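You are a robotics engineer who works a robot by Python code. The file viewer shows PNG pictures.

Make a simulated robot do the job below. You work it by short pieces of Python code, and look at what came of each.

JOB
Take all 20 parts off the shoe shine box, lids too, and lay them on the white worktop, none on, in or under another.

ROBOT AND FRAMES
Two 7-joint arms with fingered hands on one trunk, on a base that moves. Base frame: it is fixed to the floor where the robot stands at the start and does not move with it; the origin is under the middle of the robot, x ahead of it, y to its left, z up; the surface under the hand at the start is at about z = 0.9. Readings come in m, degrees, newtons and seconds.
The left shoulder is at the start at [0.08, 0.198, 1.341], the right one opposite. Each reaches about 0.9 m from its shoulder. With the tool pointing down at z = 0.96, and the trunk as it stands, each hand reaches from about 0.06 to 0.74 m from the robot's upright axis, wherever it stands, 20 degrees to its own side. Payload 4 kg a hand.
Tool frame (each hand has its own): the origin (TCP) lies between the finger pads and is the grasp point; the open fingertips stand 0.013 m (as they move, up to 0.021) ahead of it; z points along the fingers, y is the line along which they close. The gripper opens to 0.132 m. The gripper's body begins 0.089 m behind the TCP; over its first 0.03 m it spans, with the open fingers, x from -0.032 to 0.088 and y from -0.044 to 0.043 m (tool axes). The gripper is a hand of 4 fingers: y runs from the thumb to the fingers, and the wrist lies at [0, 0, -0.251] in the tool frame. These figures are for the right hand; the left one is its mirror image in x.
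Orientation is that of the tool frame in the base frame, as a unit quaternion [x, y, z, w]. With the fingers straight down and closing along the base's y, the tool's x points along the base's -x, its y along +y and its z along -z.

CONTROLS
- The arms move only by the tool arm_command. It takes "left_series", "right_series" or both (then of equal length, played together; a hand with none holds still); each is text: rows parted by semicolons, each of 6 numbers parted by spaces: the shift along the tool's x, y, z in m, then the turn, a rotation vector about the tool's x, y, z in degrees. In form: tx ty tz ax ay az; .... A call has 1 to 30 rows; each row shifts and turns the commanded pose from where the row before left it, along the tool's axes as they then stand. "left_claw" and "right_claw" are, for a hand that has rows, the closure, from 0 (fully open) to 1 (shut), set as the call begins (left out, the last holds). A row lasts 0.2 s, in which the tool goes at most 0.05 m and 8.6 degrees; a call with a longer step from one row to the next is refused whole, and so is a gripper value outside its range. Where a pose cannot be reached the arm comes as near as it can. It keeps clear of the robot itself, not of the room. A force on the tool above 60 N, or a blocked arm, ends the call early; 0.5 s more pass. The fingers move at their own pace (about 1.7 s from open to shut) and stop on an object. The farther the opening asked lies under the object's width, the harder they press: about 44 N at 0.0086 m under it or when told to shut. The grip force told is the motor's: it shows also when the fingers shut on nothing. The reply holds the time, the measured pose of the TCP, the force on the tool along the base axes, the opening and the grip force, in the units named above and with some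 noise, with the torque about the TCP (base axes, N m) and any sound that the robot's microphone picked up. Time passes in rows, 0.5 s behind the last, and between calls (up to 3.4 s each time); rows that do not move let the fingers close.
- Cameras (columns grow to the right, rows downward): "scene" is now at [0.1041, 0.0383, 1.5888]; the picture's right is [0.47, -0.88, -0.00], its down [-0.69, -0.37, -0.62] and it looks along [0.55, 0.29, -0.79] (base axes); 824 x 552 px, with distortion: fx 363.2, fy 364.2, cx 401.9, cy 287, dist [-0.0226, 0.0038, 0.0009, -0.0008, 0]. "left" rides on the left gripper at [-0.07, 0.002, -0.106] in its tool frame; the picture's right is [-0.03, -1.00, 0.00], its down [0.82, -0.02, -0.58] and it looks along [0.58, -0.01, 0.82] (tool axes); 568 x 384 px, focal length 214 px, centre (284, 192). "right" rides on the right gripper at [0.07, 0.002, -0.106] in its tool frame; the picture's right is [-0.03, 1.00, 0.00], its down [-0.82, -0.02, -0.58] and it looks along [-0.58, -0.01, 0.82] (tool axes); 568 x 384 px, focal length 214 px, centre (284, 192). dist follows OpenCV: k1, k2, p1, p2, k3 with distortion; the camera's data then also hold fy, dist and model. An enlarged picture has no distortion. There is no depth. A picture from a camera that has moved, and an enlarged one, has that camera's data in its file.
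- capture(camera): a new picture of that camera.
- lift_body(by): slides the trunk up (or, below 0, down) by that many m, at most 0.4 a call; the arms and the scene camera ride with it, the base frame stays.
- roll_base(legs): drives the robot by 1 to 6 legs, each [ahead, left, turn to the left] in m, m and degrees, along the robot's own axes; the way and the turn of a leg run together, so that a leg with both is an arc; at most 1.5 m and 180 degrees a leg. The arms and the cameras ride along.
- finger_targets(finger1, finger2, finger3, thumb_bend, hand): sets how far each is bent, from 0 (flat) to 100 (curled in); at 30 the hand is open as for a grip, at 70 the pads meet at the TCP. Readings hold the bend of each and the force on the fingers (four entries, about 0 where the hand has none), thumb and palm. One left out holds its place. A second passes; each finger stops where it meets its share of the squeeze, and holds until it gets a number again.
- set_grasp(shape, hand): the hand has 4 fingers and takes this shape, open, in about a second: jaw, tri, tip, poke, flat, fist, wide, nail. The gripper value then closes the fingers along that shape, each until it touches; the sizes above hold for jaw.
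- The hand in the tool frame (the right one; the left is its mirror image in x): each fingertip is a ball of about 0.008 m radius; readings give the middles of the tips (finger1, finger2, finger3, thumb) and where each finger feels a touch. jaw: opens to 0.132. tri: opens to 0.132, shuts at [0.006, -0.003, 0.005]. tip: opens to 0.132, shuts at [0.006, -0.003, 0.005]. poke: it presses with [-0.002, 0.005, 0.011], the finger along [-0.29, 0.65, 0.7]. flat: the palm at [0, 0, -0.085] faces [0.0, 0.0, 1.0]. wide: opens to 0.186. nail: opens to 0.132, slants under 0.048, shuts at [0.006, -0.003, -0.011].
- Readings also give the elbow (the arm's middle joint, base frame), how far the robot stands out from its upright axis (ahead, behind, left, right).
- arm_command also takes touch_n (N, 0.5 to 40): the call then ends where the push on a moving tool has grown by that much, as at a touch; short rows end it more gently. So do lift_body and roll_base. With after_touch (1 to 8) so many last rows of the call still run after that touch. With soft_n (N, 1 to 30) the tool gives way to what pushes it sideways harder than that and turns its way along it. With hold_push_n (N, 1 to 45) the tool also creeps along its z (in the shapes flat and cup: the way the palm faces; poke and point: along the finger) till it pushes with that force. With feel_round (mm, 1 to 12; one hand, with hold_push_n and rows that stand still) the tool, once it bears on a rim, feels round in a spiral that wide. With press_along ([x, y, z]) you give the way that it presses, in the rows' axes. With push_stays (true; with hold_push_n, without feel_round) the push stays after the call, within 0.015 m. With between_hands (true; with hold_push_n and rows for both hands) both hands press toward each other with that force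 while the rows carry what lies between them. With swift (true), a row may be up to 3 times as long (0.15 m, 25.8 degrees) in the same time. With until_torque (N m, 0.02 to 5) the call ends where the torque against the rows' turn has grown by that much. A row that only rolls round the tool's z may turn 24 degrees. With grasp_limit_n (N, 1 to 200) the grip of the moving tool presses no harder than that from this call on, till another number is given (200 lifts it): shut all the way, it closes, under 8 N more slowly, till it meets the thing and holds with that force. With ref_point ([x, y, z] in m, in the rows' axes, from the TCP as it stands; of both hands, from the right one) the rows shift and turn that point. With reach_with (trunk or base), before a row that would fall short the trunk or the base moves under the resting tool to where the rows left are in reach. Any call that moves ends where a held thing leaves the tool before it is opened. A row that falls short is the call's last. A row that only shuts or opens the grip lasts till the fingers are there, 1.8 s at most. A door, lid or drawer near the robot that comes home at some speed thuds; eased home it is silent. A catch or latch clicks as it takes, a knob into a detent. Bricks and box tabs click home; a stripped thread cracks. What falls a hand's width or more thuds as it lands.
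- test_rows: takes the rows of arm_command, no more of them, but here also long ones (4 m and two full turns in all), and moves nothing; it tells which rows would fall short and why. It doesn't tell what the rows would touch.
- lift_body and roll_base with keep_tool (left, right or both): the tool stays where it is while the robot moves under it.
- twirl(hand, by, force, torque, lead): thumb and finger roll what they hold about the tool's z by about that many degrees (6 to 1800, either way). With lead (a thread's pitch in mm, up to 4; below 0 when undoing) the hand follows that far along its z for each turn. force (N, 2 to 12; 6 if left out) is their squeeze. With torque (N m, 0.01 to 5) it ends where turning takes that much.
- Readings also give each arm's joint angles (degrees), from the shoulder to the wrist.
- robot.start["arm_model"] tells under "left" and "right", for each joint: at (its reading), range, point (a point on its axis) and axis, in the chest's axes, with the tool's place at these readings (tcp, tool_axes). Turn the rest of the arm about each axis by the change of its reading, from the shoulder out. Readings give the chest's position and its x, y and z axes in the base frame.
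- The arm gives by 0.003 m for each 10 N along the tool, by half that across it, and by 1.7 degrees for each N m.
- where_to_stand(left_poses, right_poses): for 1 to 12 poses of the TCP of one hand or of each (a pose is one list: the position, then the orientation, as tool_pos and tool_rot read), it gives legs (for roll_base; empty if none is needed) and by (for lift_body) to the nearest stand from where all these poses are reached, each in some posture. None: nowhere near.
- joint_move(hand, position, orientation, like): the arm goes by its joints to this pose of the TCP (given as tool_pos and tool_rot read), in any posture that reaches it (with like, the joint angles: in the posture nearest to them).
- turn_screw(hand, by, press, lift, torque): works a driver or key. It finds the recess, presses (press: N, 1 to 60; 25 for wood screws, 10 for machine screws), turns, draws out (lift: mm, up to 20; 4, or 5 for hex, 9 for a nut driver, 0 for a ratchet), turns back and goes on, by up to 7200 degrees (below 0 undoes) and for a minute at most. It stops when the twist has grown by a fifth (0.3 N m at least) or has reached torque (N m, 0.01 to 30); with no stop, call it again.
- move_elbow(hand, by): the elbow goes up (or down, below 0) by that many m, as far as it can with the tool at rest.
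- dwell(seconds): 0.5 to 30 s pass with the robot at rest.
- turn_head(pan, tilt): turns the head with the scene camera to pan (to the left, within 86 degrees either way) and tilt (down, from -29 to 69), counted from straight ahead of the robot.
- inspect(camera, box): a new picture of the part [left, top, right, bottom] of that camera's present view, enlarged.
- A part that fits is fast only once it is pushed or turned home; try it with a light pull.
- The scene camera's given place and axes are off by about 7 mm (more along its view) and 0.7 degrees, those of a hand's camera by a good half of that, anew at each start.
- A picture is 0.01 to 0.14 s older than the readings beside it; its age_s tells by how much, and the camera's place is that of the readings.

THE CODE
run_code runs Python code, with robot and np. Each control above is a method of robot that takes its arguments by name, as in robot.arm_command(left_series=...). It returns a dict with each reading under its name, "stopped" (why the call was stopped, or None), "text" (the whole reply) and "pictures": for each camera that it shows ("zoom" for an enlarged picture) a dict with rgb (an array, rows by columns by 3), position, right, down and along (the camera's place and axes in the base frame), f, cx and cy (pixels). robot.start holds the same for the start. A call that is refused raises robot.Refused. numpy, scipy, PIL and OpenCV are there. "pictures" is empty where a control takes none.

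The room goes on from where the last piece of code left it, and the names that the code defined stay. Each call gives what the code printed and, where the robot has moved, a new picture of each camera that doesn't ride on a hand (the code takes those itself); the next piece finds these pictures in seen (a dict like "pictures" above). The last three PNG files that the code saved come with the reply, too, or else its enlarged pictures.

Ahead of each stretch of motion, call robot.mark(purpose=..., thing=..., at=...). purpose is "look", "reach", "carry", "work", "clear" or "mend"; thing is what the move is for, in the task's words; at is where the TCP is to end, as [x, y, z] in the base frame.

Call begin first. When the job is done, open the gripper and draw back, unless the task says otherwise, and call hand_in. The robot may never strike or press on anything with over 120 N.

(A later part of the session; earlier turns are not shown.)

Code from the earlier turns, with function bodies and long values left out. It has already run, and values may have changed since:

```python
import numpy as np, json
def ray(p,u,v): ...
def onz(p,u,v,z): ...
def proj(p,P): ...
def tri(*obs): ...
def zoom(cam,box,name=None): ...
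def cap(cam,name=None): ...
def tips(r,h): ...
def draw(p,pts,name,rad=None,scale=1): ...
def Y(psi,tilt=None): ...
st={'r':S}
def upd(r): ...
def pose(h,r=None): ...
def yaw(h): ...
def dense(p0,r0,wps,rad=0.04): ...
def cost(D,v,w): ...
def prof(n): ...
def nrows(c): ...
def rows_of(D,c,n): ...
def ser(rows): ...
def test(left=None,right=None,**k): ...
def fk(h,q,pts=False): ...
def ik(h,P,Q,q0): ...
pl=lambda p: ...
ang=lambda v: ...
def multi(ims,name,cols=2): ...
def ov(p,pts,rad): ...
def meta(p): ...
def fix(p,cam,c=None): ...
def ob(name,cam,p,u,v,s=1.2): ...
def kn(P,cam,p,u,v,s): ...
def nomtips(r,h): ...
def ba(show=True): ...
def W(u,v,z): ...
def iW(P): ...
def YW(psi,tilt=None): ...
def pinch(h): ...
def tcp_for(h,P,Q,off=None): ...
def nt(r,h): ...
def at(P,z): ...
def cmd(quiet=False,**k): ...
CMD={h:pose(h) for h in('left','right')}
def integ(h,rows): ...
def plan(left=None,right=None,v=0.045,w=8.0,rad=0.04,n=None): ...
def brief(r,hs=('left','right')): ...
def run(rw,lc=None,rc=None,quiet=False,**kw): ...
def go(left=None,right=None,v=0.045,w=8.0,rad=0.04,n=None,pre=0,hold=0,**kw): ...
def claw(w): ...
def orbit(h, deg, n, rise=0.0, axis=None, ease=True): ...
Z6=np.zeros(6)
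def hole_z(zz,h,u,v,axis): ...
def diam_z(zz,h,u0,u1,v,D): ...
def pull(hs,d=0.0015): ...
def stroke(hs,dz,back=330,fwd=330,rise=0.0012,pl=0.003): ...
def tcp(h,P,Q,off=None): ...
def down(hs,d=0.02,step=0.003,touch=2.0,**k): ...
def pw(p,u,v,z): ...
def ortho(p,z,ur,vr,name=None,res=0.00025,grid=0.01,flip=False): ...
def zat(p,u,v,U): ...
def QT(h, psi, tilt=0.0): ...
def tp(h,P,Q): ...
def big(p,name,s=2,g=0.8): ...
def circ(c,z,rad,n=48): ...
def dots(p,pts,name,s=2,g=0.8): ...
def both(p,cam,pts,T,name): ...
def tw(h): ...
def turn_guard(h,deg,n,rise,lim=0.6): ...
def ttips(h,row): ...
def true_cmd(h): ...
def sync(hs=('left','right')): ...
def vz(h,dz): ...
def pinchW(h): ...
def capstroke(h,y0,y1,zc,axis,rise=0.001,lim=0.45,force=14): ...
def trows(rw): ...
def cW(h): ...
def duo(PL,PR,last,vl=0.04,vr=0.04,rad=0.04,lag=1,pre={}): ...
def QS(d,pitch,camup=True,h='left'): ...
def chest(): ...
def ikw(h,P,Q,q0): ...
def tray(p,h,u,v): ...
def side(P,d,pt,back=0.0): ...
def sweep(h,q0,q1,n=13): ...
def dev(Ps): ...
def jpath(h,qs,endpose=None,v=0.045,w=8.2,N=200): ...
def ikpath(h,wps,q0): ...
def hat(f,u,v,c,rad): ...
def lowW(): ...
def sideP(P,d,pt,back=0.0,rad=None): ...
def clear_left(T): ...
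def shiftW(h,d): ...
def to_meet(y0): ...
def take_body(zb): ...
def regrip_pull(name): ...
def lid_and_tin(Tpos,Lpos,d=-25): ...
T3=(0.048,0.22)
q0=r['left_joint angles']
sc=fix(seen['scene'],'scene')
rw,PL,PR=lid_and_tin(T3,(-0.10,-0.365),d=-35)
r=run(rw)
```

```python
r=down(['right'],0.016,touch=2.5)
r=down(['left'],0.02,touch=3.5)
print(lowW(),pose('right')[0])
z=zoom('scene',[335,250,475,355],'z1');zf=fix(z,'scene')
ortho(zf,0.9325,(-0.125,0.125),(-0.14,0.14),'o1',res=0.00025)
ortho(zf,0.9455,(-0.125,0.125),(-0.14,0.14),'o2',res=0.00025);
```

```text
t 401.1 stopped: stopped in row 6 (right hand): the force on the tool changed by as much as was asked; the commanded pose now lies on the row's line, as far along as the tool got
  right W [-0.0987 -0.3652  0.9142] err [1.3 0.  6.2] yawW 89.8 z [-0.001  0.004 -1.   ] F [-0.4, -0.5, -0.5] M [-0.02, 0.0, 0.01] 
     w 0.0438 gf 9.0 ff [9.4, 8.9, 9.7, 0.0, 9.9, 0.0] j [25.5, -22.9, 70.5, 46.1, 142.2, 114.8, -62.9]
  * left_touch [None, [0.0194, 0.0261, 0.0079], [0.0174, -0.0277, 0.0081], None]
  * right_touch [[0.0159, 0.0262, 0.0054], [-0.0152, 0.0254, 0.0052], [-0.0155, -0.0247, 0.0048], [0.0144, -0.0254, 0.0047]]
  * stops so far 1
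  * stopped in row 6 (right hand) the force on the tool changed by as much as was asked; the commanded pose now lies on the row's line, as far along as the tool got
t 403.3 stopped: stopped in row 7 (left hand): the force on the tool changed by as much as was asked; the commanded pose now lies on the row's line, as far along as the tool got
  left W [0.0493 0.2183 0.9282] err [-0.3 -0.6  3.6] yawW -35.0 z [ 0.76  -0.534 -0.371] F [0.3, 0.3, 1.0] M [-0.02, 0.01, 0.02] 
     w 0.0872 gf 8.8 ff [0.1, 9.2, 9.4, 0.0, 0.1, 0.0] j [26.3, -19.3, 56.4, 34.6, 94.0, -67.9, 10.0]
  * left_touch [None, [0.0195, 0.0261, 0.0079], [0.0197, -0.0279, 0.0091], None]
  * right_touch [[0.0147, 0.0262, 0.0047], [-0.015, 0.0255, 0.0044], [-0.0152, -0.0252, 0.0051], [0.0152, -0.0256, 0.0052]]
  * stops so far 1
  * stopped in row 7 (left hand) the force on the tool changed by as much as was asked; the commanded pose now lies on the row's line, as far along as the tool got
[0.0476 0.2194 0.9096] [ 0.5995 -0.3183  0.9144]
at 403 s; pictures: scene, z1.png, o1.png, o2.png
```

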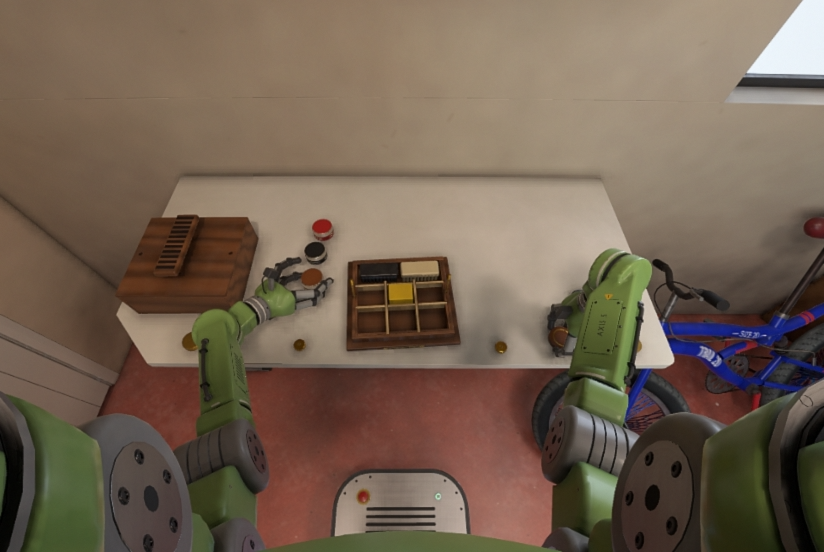

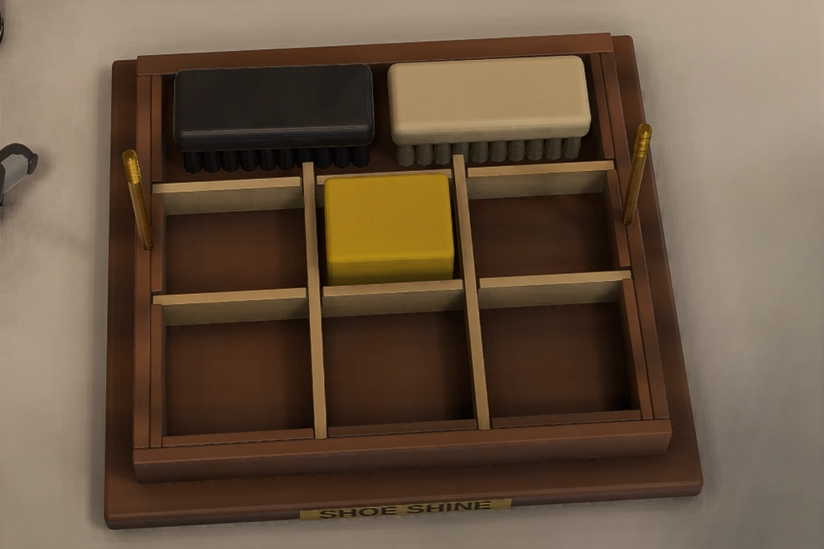

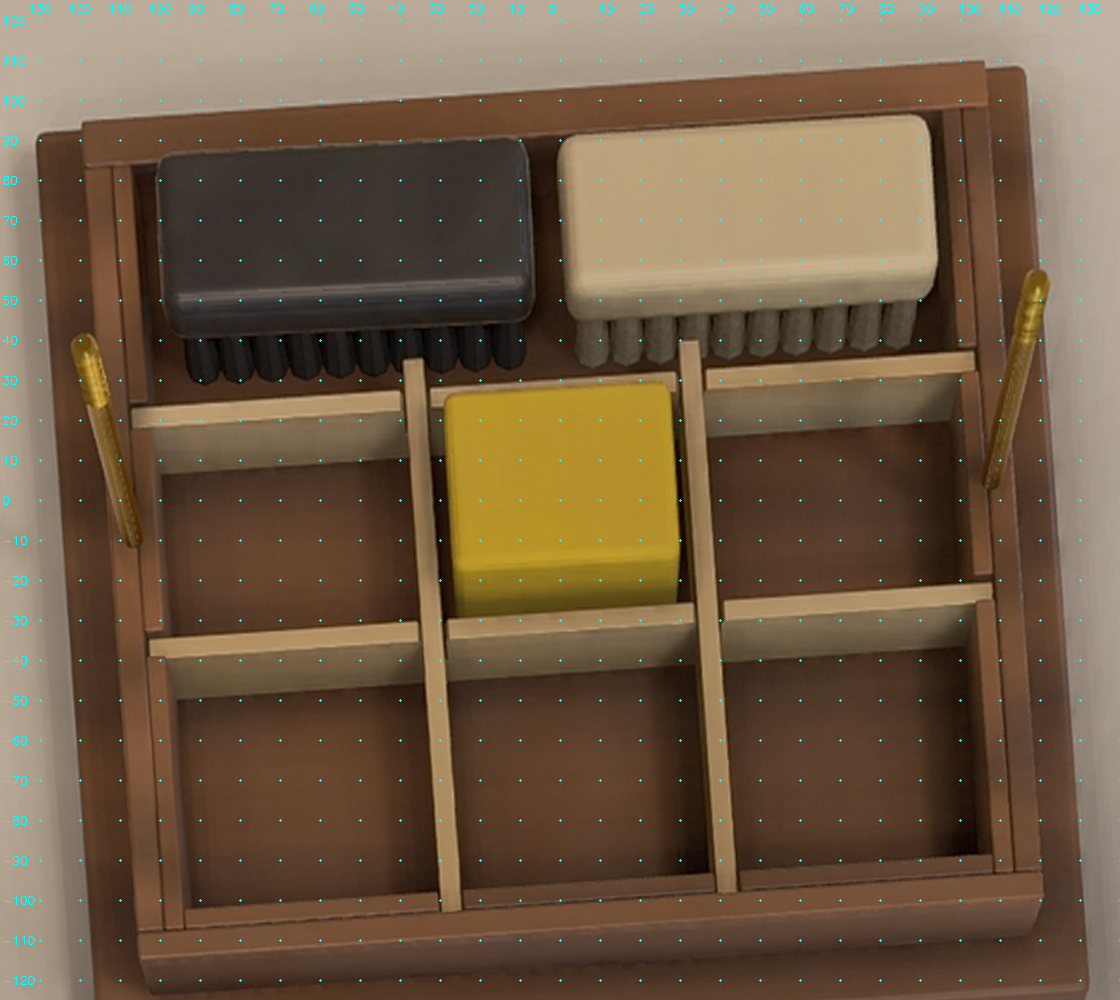

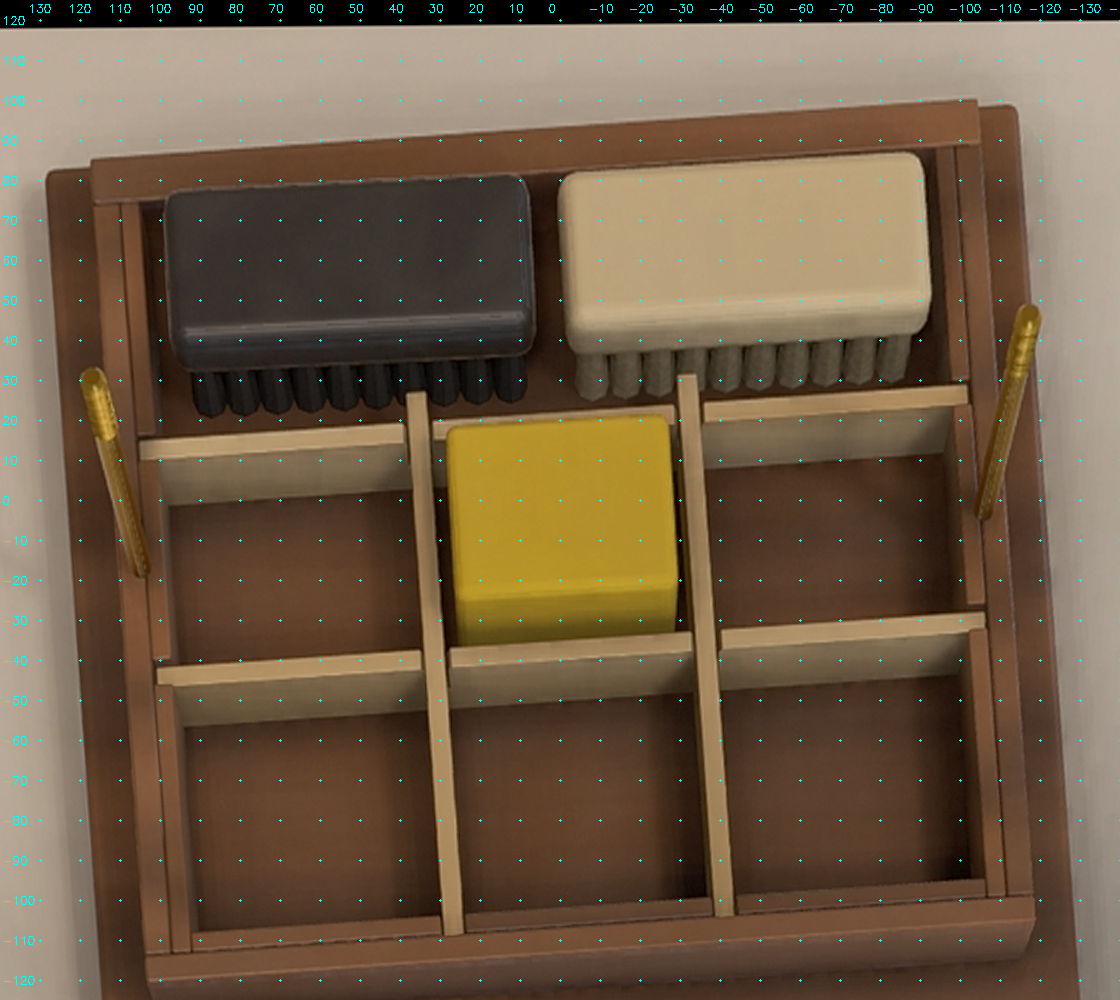

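```python
print([j['range'] for j in robot.start['arm_model']['left']['joints']] if 'joints' in robot.start['arm_model']['left'] else robot.start['arm_model']['left'])
BA=3.9
GR=np.array([-0.0615,-0.0393]);GL=np.array([-0.0663,0.0295])
r=st['r']
pl,ql=CMD['left'];l=iW(pl)
PL=[(pl+[0,0,0.06],ql,0.03),(W(-0.03,0.21,1.06),YW(BA),0.05),(W(*GL,1.05),YW(BA)),(W(*GL,0.934),YW(BA))]
ikpath('left',PL,r['left_joint angles'])
q=np.array(r['left_joint angles'])
P,Q=dense(*CMD['left'],PL)
for k in np.linspace(0,len(P)-1,25).astype(int):
    q,e=ikw('left',P[k],Q[k],q)
print(q,e)
for P_,Q_ in [(W(-0.07,0.175,1.05),YW(BA)),(W(-0.07,0.175,0.92),YW(0)),(W(0.0,0.2,1.05),YW(-45)),(W(0.064,0.053,1.05),YW(BA-90)),(W(0.064,0.053,0.95),YW(BA-90)),(W(-0.045,0.29,1.0),YW(-90)),(W(-0.045,0.29,0.935),YW(-90))]:
    q,e=ikw('left',P_,Q_,q);print(iW(P_),q.round(0),round(e,2))
pr,qr=CMD['right']
PR=[(pr+[0,0,0.05],qr,0.03),(W(-0.08,-0.2,1.05),YW(45),0.05),(W(*GR,1.05),YW(BA),0.03),(W(*GR,0.934),YW(BA))]
ikpath('right',PR,r['right_joint angles'])
```

```text
{'at': [-4.92, -61.19, 94.45, 82.46, 113.51, 155.51, -151.62], 'range': [[-107.0, 107.0], [-66.0, 124.0], [-26.0, 95.0], [2.0, 147.0], [-164.0, 164.0], [-164.0, 164.0], [-172.0, 172.0]], 'point': [[0.0772, 0.1972, 0.1004], [0.0774, 0.1972, 0.0003], [-0.0691, 0.2098, -0.0809], [0.0529, 0.1994, -0.2013], [0.1561, 0.1905, -0.1912], [0.3422, 0.1745, -0.1008], [0.3425, 0.1744, -0.1708]], 'axis': [[-0.002, -0.0002, 1.0], [-0.0857, -0.9963, -0.0004], [-0.0857, -0.9963, -0.0004], [-0.0857, -0.9963, -0.0004], [-0.8967, 0.0773, -0.4358], [-0.7637, 0.4122, 0.4968], [-0.0039, 0.0008, 1.0]], 'slides': [False, False, False, False, False, False, False], 'tcp': [0.3432, 0.1743, -0.3521], 'tool_axes': [[-1.0, 0.0002, -0.0039], [0.0002, 1.0, -0.0008], [0.0039, -0.0008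, -1.0]]}
[0.049 0.219 0.928] [ 27. -18.  55.  34.  94. -68.  10.] 0.0
[0.048 0.219 0.968] [ 27. -24.  63.  38.  91. -70.  17.] 0.0
[0.023 0.216 1.012] [ 18. -42.  87.  47.  57. -73.  63.] 0.0
[-0.023  0.199  1.051] [   0.  -14.   95.   22.   46. -129.  139.] 0.0
[-0.054  0.09   1.053] [ -15.  -20.   95.   31.   49. -133.  157.] 0.0
[-0.066  0.03   1.012] [ -23.  -18.   88.   31.   44. -125.  160.] 0.0
[-0.066  0.029  0.934] [ -23.  -16.   76.   32.   37. -112.  153.] 0.0
[ -22.9886  -15.5042   75.5015   32.0108   36.7745 -112.3828  153.1312] 1.9830347022661483e-07
[-0.07   0.175  1.05 ] [  -3.  -28.   93.   43.   53. -139.  150.] 0.0
[-0.07   0.175  0.92 ] [  -3.  -24.   72.   45.   38. -115.  131.] 0.0
[-0.    0.2   1.05] [   1.   -4.   76.   37.   53. -139.   97.] 0.0
[0.064 0.053 1.05 ] [ -15.   23.   51.   31.   49. -132.   67.] 0.0
[0.064 0.053 0.95 ] [ -15.   25.   36.   32.   37. -114.   56.] 0.0
[-0.045  0.29   1.   ] [  13.  -11.   63.   56.   54. -140.   40.] 0.0
[-0.045  0.29   0.935] [  13.   -8.   52.   57.   45. -126.   31.] 0.0
[-0.099 -0.365  0.914] [ 25. -22.  70.  46. 142. 114. -62.] 0.0
[-0.099 -0.364  0.947] [ 25. -25.  76.  46. 139. 120. -65.] 0.0
[-0.093 -0.31   0.993] [ 17. -29.  82.  51. 132. 131. -49.] 0.0
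[-0.08  -0.199  1.044] [ -0. -28.  84.  56. 121. 147. -14.] 0.0
[-0.068 -0.093  1.05 ] [-15. -17.  75.  57. 115. 153.  23.] 0.0
[-0.061 -0.039  1.012] [-22.  -8.  59.  61. 121. 147.  50.] 0.0
[-0.061 -0.039  0.934] [-22.  -5.  45.  62. 134. 129.  62.] 0.0
at 403 s; pictures: none, as the robot has not moved
```

```python
robot.mark(purpose='clear',thing='brown tin and its lid',at=list(CMD['right'][0]+[0,0,0.04]))
r=run({'left':[Z6]*2+[vz('left',0.012),vz('left',0.02),vz('left',0.018)],'right':[Z6]*2+[vz('right',0.01),vz('right',0.016),vz('right',0.014)]},lc=claw(0.085),rc=claw(0.059),quiet=True)
print(r['left_finger forces'],r['right_finger forces'])
pl,ql=CMD['left'];pr,qr=CMD['right']
PL=[(W(0.03,0.225,1.02),side(W(0,0,1),-28,42)[1],0.04),(W(-0.03,0.21,1.05),YW(BA))]
PR=[(W(-0.095,-0.33,1.0),YW(80),0.05),(W(-0.078,-0.17,1.045),YW(38),0.06),(W(*GR,1.045),YW(BA),0.04),(W(*GR,0.965),YW(BA))]
rw=duo(PL,PR,None,vl=0.035,vr=0.042)
if trows(rw):
    robot.mark(purpose='reach',thing='long divider (right)',at=list(W(*GR,0.934)))
    r=run(rw,lc=claw(0.026),rc=claw(0.026))
    pc=cap('right');pf=fix(pc,'right');big(pc,'h1')
    ortho(pf,0.935,(-0.125,0.1),(-0.125,0.05),'o1',res=0.00025);
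```

```text
[0.0, 0.0, 0.0, 0.0, 0.0, 0.0] [0.0, 0.0, 0.0, 0.0, 0.1, 0.0]
14 every row is in reach
t 408.9 stopped: None
  left W [-0.0299  0.2103  1.0509] err [0.  0.3 0.9] yawW 3.9 z [ 0.  0. -1.] F [0.4, 0.2, -0.1] M [0.02, 0.0, 0.01] 
     w 0.026 gf 0.1 ff [0.1, 0.0, 0.2, 0.0, 0.0, 0.0] j [1.7, -15.9, 88.1, 36.0, 52.7, -138.3, 144.3]
  right W [-0.0608 -0.0412  0.9667] err [ 1.  -1.7  1.7] yawW 3.7 z [-0.004  0.    -1.   ] F [0.8, -0.1, 0.1] M [0.01, -0.03, 0.02] 
     w 0.0261 gf 0.1 ff [0.0, 0.0, 0.0, 0.0, 0.0, 0.0] j [-21.7, -9.4, 56.6, 59.2, 129.6, 135.3, 57.9]
  * stops so far 1
at 409 s; pictures: scene, h1.png, o1.png
```

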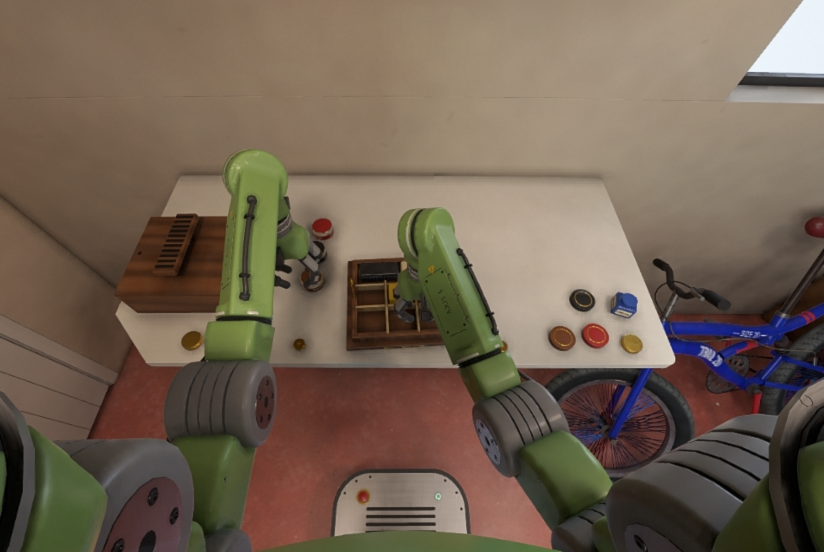

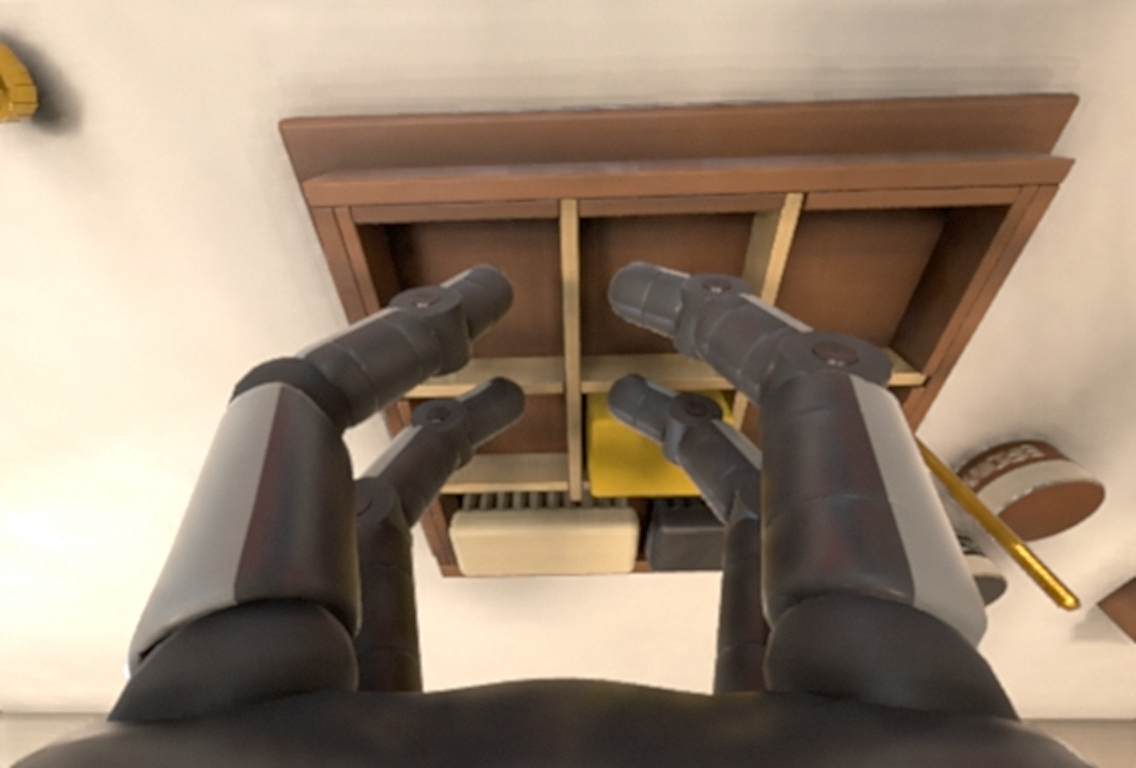

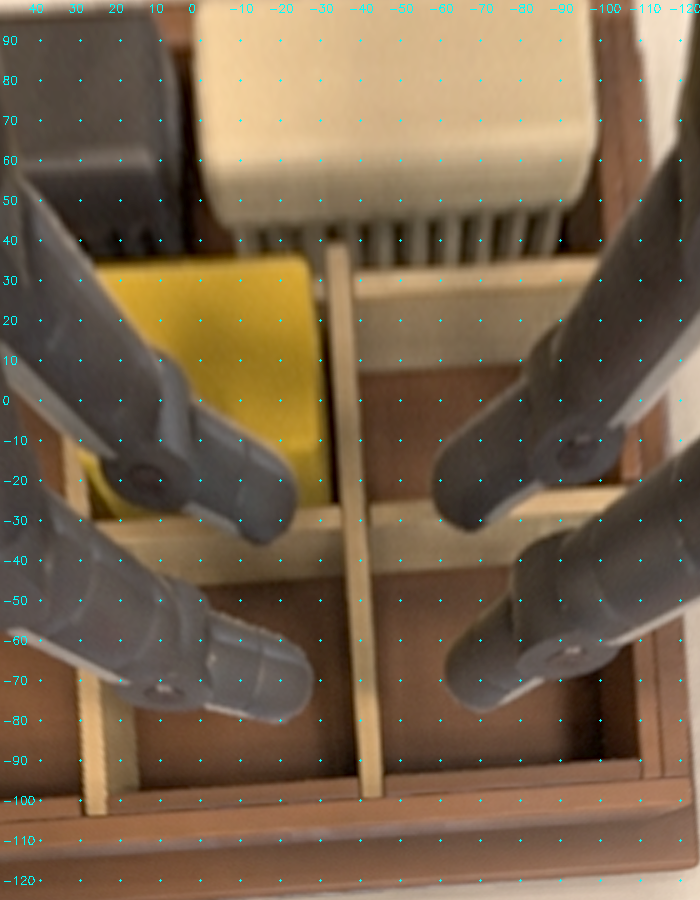

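```python
def dip(h,T,n=6,touch=3.0,**k):
    # straight to measured-corrected W target T
    e=np.array(T)-iW(pose(h)[0])
    return run({h:[shiftW(h,e/n)]*n},touch_n=touch,**k)
r=dip('right',(-0.0622,-0.0402,0.9345))
if not r['stopped']:
    r=run({'right':[Z6]},rc=1.0,grasp_limit_n=8)
    print(tw('right'));sync(('right',))
```

```text
t 410.7 stopped: None
  right W [-0.0624 -0.0386  0.933 ] err [ 0.5 -0.1  0.2] yawW 3.9 z [-0.004  0.002 -1.   ] F [0.5, -0.2, -0.7] M [-0.01, -0.02, 0.0] 
     w 0.0261 gf 0.0 ff [0.1, 0.1, 0.0, 0.0, 0.0, 0.1] j [-22.0, -7.8, 50.1, 60.1, 134.3, 128.4, 62.7]
  * stops so far 1
t 412.3 stopped: None
  right W [-0.0624 -0.0389  0.9328] err [ 0.6 -0.4 -0. ] yawW 3.9 z [-0.004  0.002 -1.   ] F [0.3, 0.6, 0.2] M [-0.01, 0.02, 0.01] 
     w 0.0012 gf 8.0 ff [7.5, 6.9, 7.7, 0.0, 7.2, 0.0] j [-22.0, -7.8, 50.1, 60.1, 134.2, 128.3, 62.7]
  * left_mean force [-0.13, -0.24, -0.06]
  * right_mean force [-0.04, -0.17, 0.24]
  * right_touch [[0.0174, 0.0034, 0.005], [-0.0187, 0.0024, 0.0052], [-0.0181, -0.0022, 0.0046], [0.0191, -0.0016, 0.0045]]
  * stops so far 1
[array([-0.08  , -0.0366,  0.9279]), array([-0.0439, -0.0352,  0.9275]), array([-0.0442, -0.0398,  0.9281]), array([-0.0814, -0.0417,  0.9284])]
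at 412 s; pictures: scene
```

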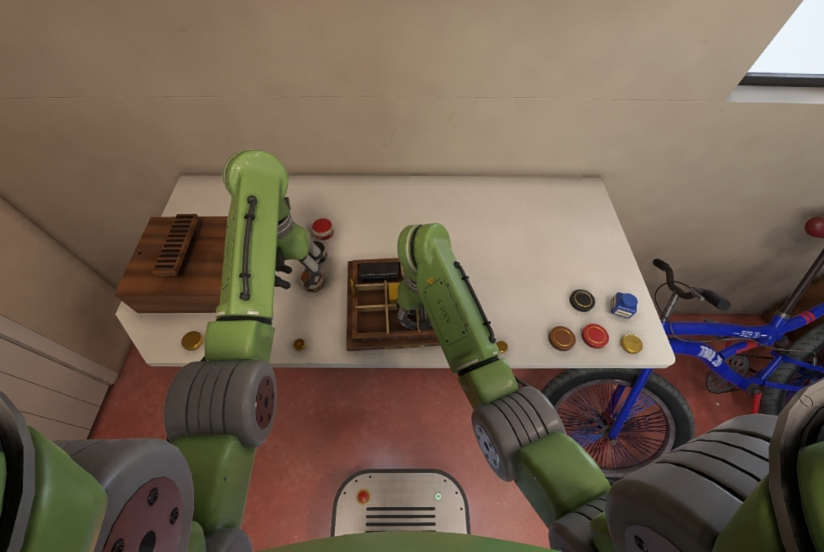

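```python
robot.mark(purpose='carry',thing='long divider (right)',at=list(W(-0.07,-0.18,0.92)))
r=run({'right':[vz('right',0.003)]*2+[vz('right',0.005)]*5},touch_n=5)
pc=cap('right');big(pc,'h1')
z=zoom('scene',[335,250,475,355],'z1')
```

```text
t 414.1 stopped: None
  right W [-0.0629 -0.0402  0.9632] err [-0.2 -1.1 -1.2] yawW 3.9 z [-0.002  0.002 -1.   ] F [0.3, -0.6, -0.5] M [0.01, -0.03, -0.03] 
     w 0.0013 gf 7.9 ff [7.5, 7.3, 7.6, 0.0, 7.4, 0.0] j [-22.0, -9.4, 55.4, 60.1, 130.0, 134.7, 58.4]
  * right_touch [[0.018, 0.0026, 0.0051], [-0.0174, 0.0028, 0.0051], [-0.0177, -0.0022, 0.005], [0.0192, -0.0019, 0.0051]]
  * stops so far 1
at 414 s; pictures: scene, h1.png, z1.png
```

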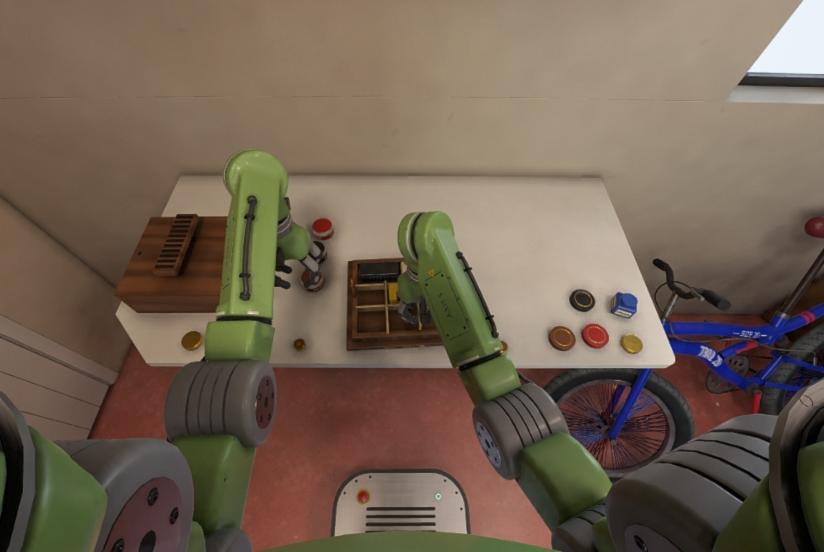

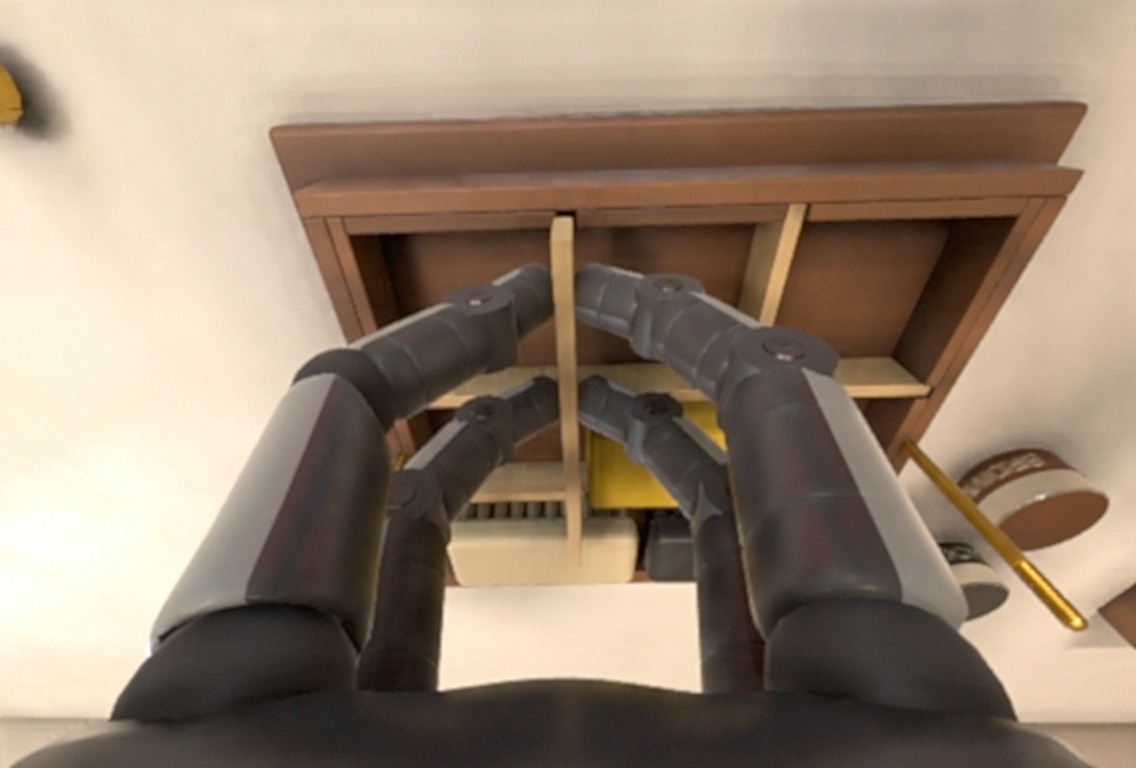

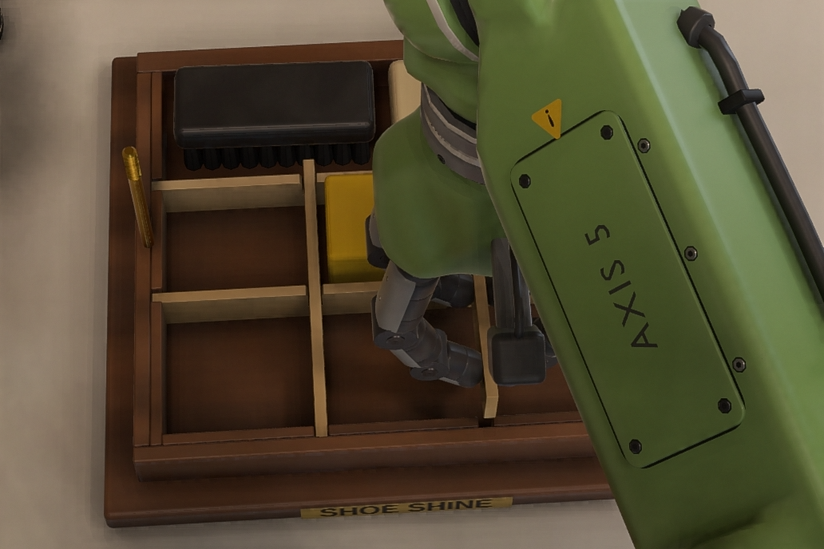

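```python
c=iW(CMD['right'][0])
PR=[(W(c[0],c[1],1.052),YW(BA),0.035),(W(-0.07,-0.182,1.052),YW(BA),0.035),(W(-0.07,-0.182,0.928),YW(BA))]
GL=np.array([-0.067,0.029])
PL=[(W(*GL,1.05),YW(BA),0.04),(W(*GL,0.965),YW(BA))]
rw=duo(PL,PR,'left',vl=0.04,vr=0.04,lag=1)
print({h:len(x) for h,x in rw.items()})
if trows(rw):
    r=run(rw)
    pc=cap('left');pf=fix(pc,'left');big(pc,'h1')
    ortho(pf,0.935,(-0.125,0.1),(-0.06,0.125),'o1',res=0.00025);
    pc2=cap('right');big(pc2,'h2')
```

```text
{'left': 11, 'right': 10}
11 every row is in reach
t 417.5 stopped: None
  left W [-0.069   0.0304  0.9628] err [-2.2  1.1 -2.2] yawW 3.9 z [ 0.  0. -1.] F [0.8, 0.6, -0.1] M [0.02, -0.03, -0.01] 
     w 0.026 gf 0.0 ff [0.1, 0.1, 0.0, 0.0, 0.0, 0.0] j [-23.3, -17.5, 76.6, 39.4, 41.9, -121.8, 158.5]
  right W [-0.068  -0.1813  0.9271] err [ 1.9  1.1 -0.9] yawW 3.9 z [-0.004  0.002 -1.   ] F [-0.1, -0.4, 1.5] M [0.03, 0.02, 0.02] 
     w 0.0013 gf 7.5 ff [7.3, 7.3, 7.4, 0.0, 7.1, 0.0] j [-2.6, -19.8, 60.5, 59.9, 136.1, 125.4, 45.1]
  * right_touch [[0.0179, 0.0025, 0.0059], [-0.0182, 0.003, 0.005], [-0.0179, -0.0021, 0.0053], [0.019, -0.0018, 0.0052]]
  * stops so far 1
at 417 s; pictures: scene, h1.png, o1.png, h2.png
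```

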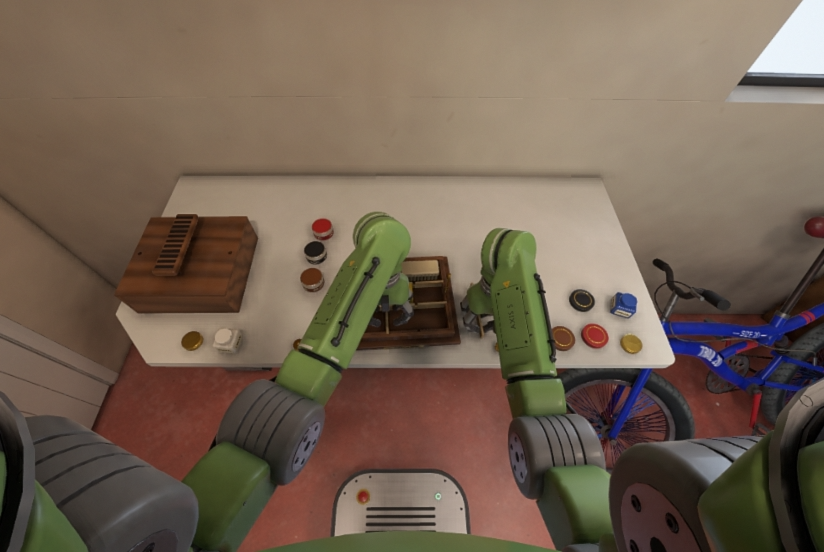

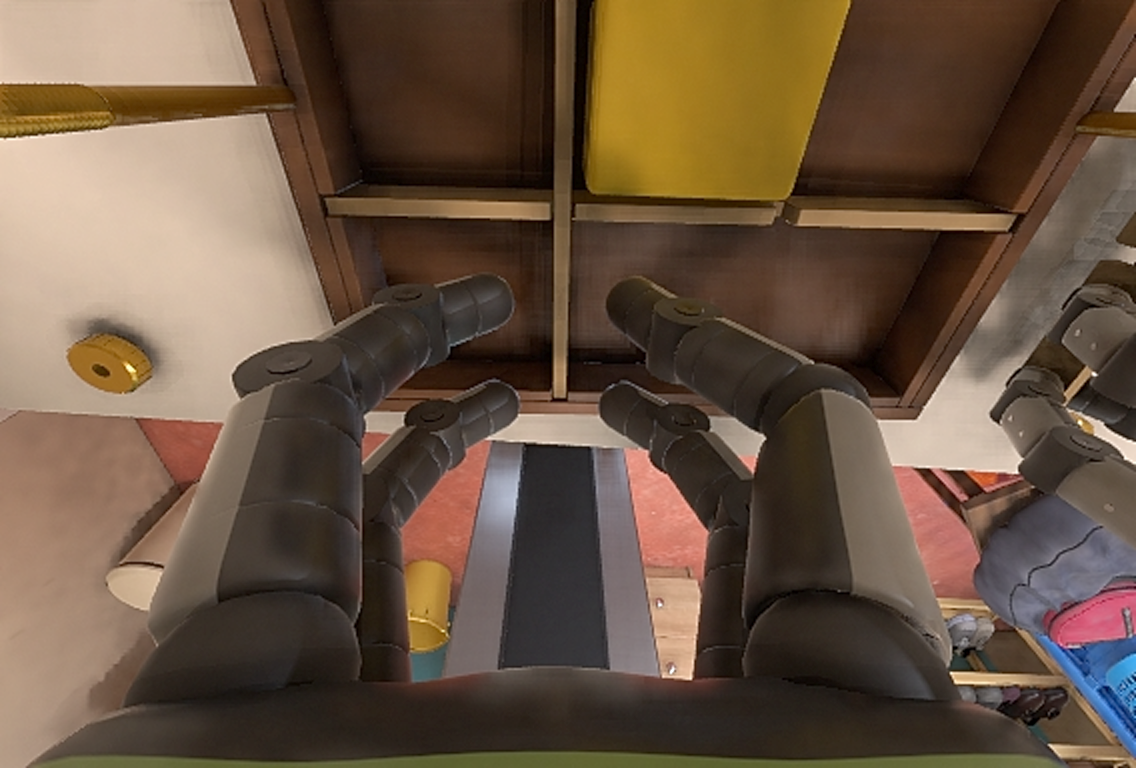

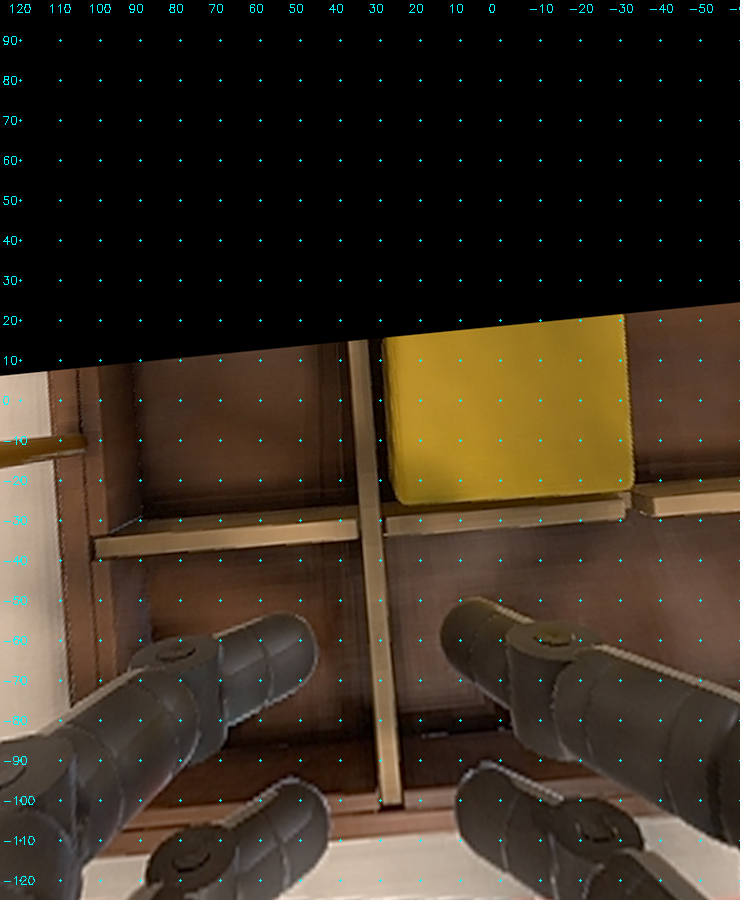

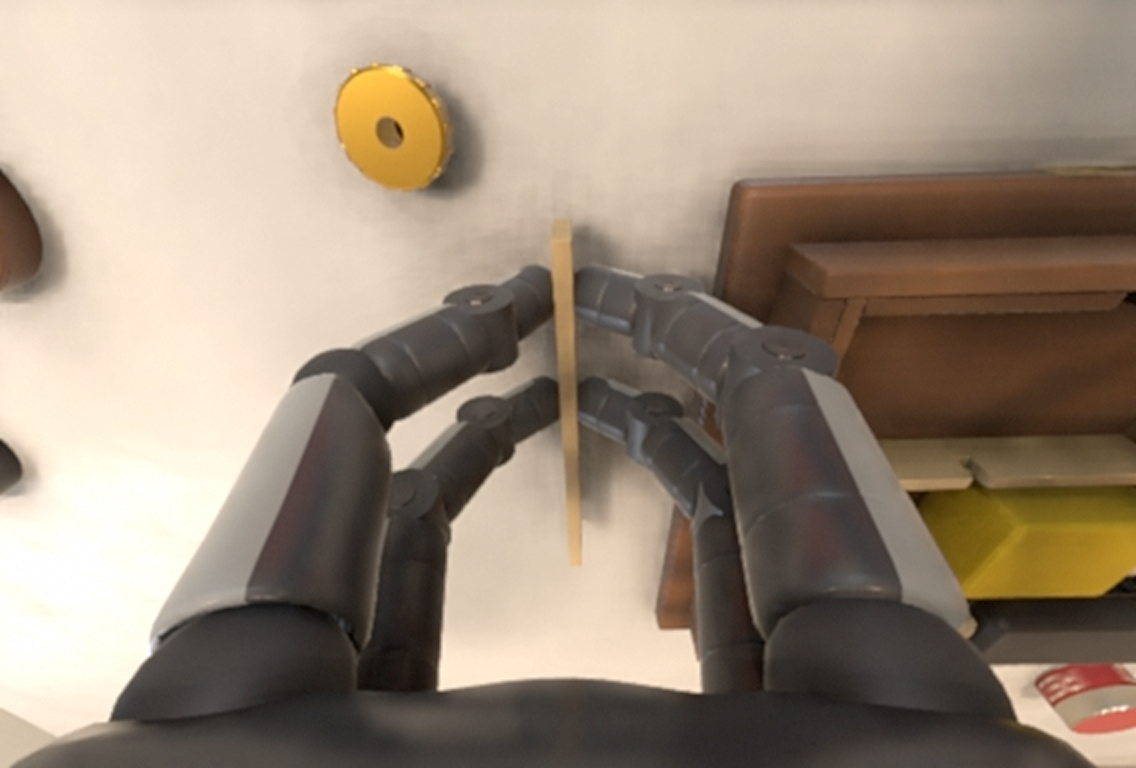

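```python
r=down(['right'],0.013,step=0.002,touch=2.0)
robot.mark(purpose='reach',thing='long divider (left)',at=list(W(-0.066,0.030,0.934)))
r=dip('left',(-0.066,0.030,0.934))
if not r['stopped']:
    r=run({'left':[Z6]},lc=1.0,grasp_limit_n=8)
    print(tw('left'));sync(('left',))
print(iW(pose('right')[0]),r['right_contact_force'],r['right_moment'])
```

```text
t 419.4 stopped: stopped in row 7 (right hand): the force on the tool changed by as much as was asked; the commanded pose now lies on the row's line, as far along as the tool got
  right W [-0.0689 -0.1813  0.9195] err [1.  0.9 4.5] yawW 3.9 z [-0.004  0.002 -1.   ] F [0.4, 0.2, 0.4] M [0.04, 0.01, -0.02] 
     w 0.0013 gf 8.1 ff [7.0, 7.8, 8.0, 0.1, 6.9, 0.0] j [-2.5, -19.8, 58.9, 60.3, 137.2, 123.6, 46.1]
  * right_touch [[0.0171, 0.0028, 0.0049], [-0.018, 0.0029, 0.005], [-0.0175, -0.0018, 0.0044], [0.0192, -0.0016, 0.0051]]
  * stops so far 1
  * stopped in row 7 (right hand) the force on the tool changed by as much as was asked; the commanded pose now lies on the row's line, as far along as the tool got
t 421.0 stopped: None
  left W [-0.0674  0.0301  0.9354] err [-3.6  0.8 -0.9] yawW 3.9 z [-0.002  0.    -1.   ] F [-0.6, 0.1, -0.3] M [0.02, 0.0, -0.01] 
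     w 0.026 gf 0.2 ff [0.1, 0.0, 0.0, 0.0, 0.1, 0.0] j [-23.3, -15.4, 71.8, 38.6, 39.1, -116.8, 155.6]
  * right_touch [[0.018, 0.0028, 0.0045], [-0.0184, 0.0031, 0.0047], [-0.0183, -0.0021, 0.0043], [0.0196, -0.0016, 0.0048]]
  * stops so far 1
t 422.5 stopped: None
  left W [-0.0675  0.03    0.9354] err [-3.6  0.7 -0.9] yawW 3.9 z [ 0.  0. -1.] F [0.4, -1.3, 0.0] M [0.0, -0.03, -0.01] 
     w 0.0002 gf 8.0 ff [4.9, 5.4, 4.9, 0.0, 6.1, 0.0] j [-23.3, -15.5, 71.8, 38.7, 39.1, -116.7, 155.6]
  * left_mean force [0.02, -0.14, 0.0]
  * left_touch [[-0.0183, 0.0037, 0.0053], [0.018, 0.0033, 0.0054], [0.0176, -0.0008, 0.0041], [-0.0187, -0.0013, 0.0051]]
  * right_mean force [0.07, 0.22, 1.25]
  * right_touch [[0.0183, 0.004, 0.0051], [-0.0173, 0.0035, 0.0047], [-0.0178, -0.0017, 0.0044], [0.0195, -0.0019, 0.0047]]
  * stops so far 1
[array([-0.0495,  0.0349,  0.9301]), array([-0.0856,  0.0321,  0.93  ]), array([-0.085 ,  0.028 ,  0.9313]), array([-0.0487,  0.0299,  0.9303])]
[-0.069  -0.1815  0.9193] [-0.4, -0.3, 1.6] [0.04, -0.03, 0.0]
at 422 s; pictures: scene
```

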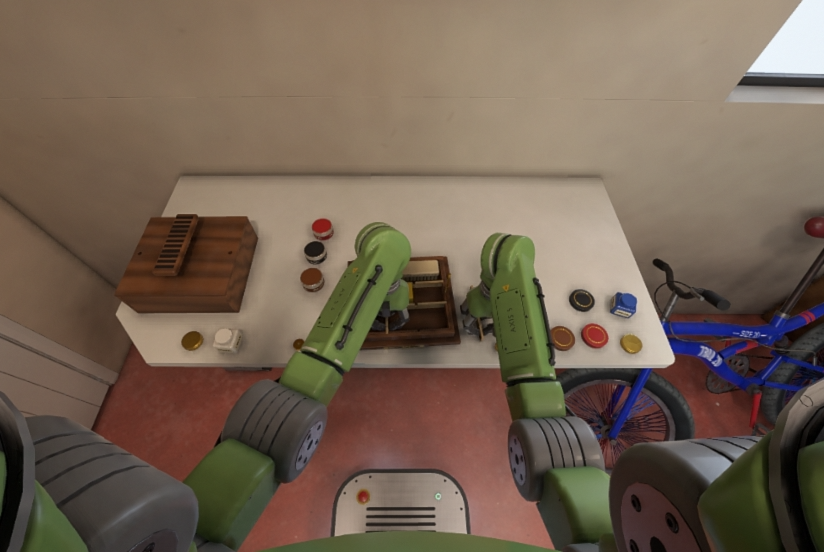

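```python
robot.mark(purpose='carry',thing='long divider (left)',at=list(W(-0.07,0.175,0.921)))
r=run({'right':[Z6]*2+[vz('right',0.005)]*5,'left':[vz('left',0.003)]*2+[vz('left',0.005)]*5},rc=claw(0.024),touch_n=5)
pc=cap('left');big(pc,'h1');pc2=cap('right');big(pc2,'h2')
z=zoom('scene',[335,250,535,385],'z1')
```

```text
t 424.3 stopped: None
  right W [-0.0701 -0.1804  0.9439] err [0.3 1.9 0.9] yawW 3.9 z [-0.002  0.002 -1.   ] F [0.5, 0.0, -0.6] M [0.01, 0.0, -0.02] 
     w 0.0237 gf 0.1 ff [0.0, 0.1, 0.0, 0.1, 0.0, 0.1] j [-2.5, -21.3, 63.0, 60.9, 134.1, 128.6, 43.0]
  left W [-0.0652  0.0296  0.9647] err [ 1.7  0.1 -1.2] yawW 3.9 z [ 0.  0. -1.] F [-0.2, -0.1, 0.0] M [0.0, 0.02, -0.02] 
     w 0.0004 gf 8.0 ff [6.9, 6.9, 6.6, 0.0, 7.1, 0.0] j [-23.3, -16.5, 76.8, 38.0, 41.7, -121.5, 158.3]
  * left_touch [[-0.0185, 0.0041, 0.0047], [0.0179, 0.004, 0.0047], [0.0181, -0.0015, 0.0049], [-0.018, -0.0015, 0.0046]]
  * stops so far 1
at 424 s; pictures: scene, h1.png, h2.png, z1.png
```

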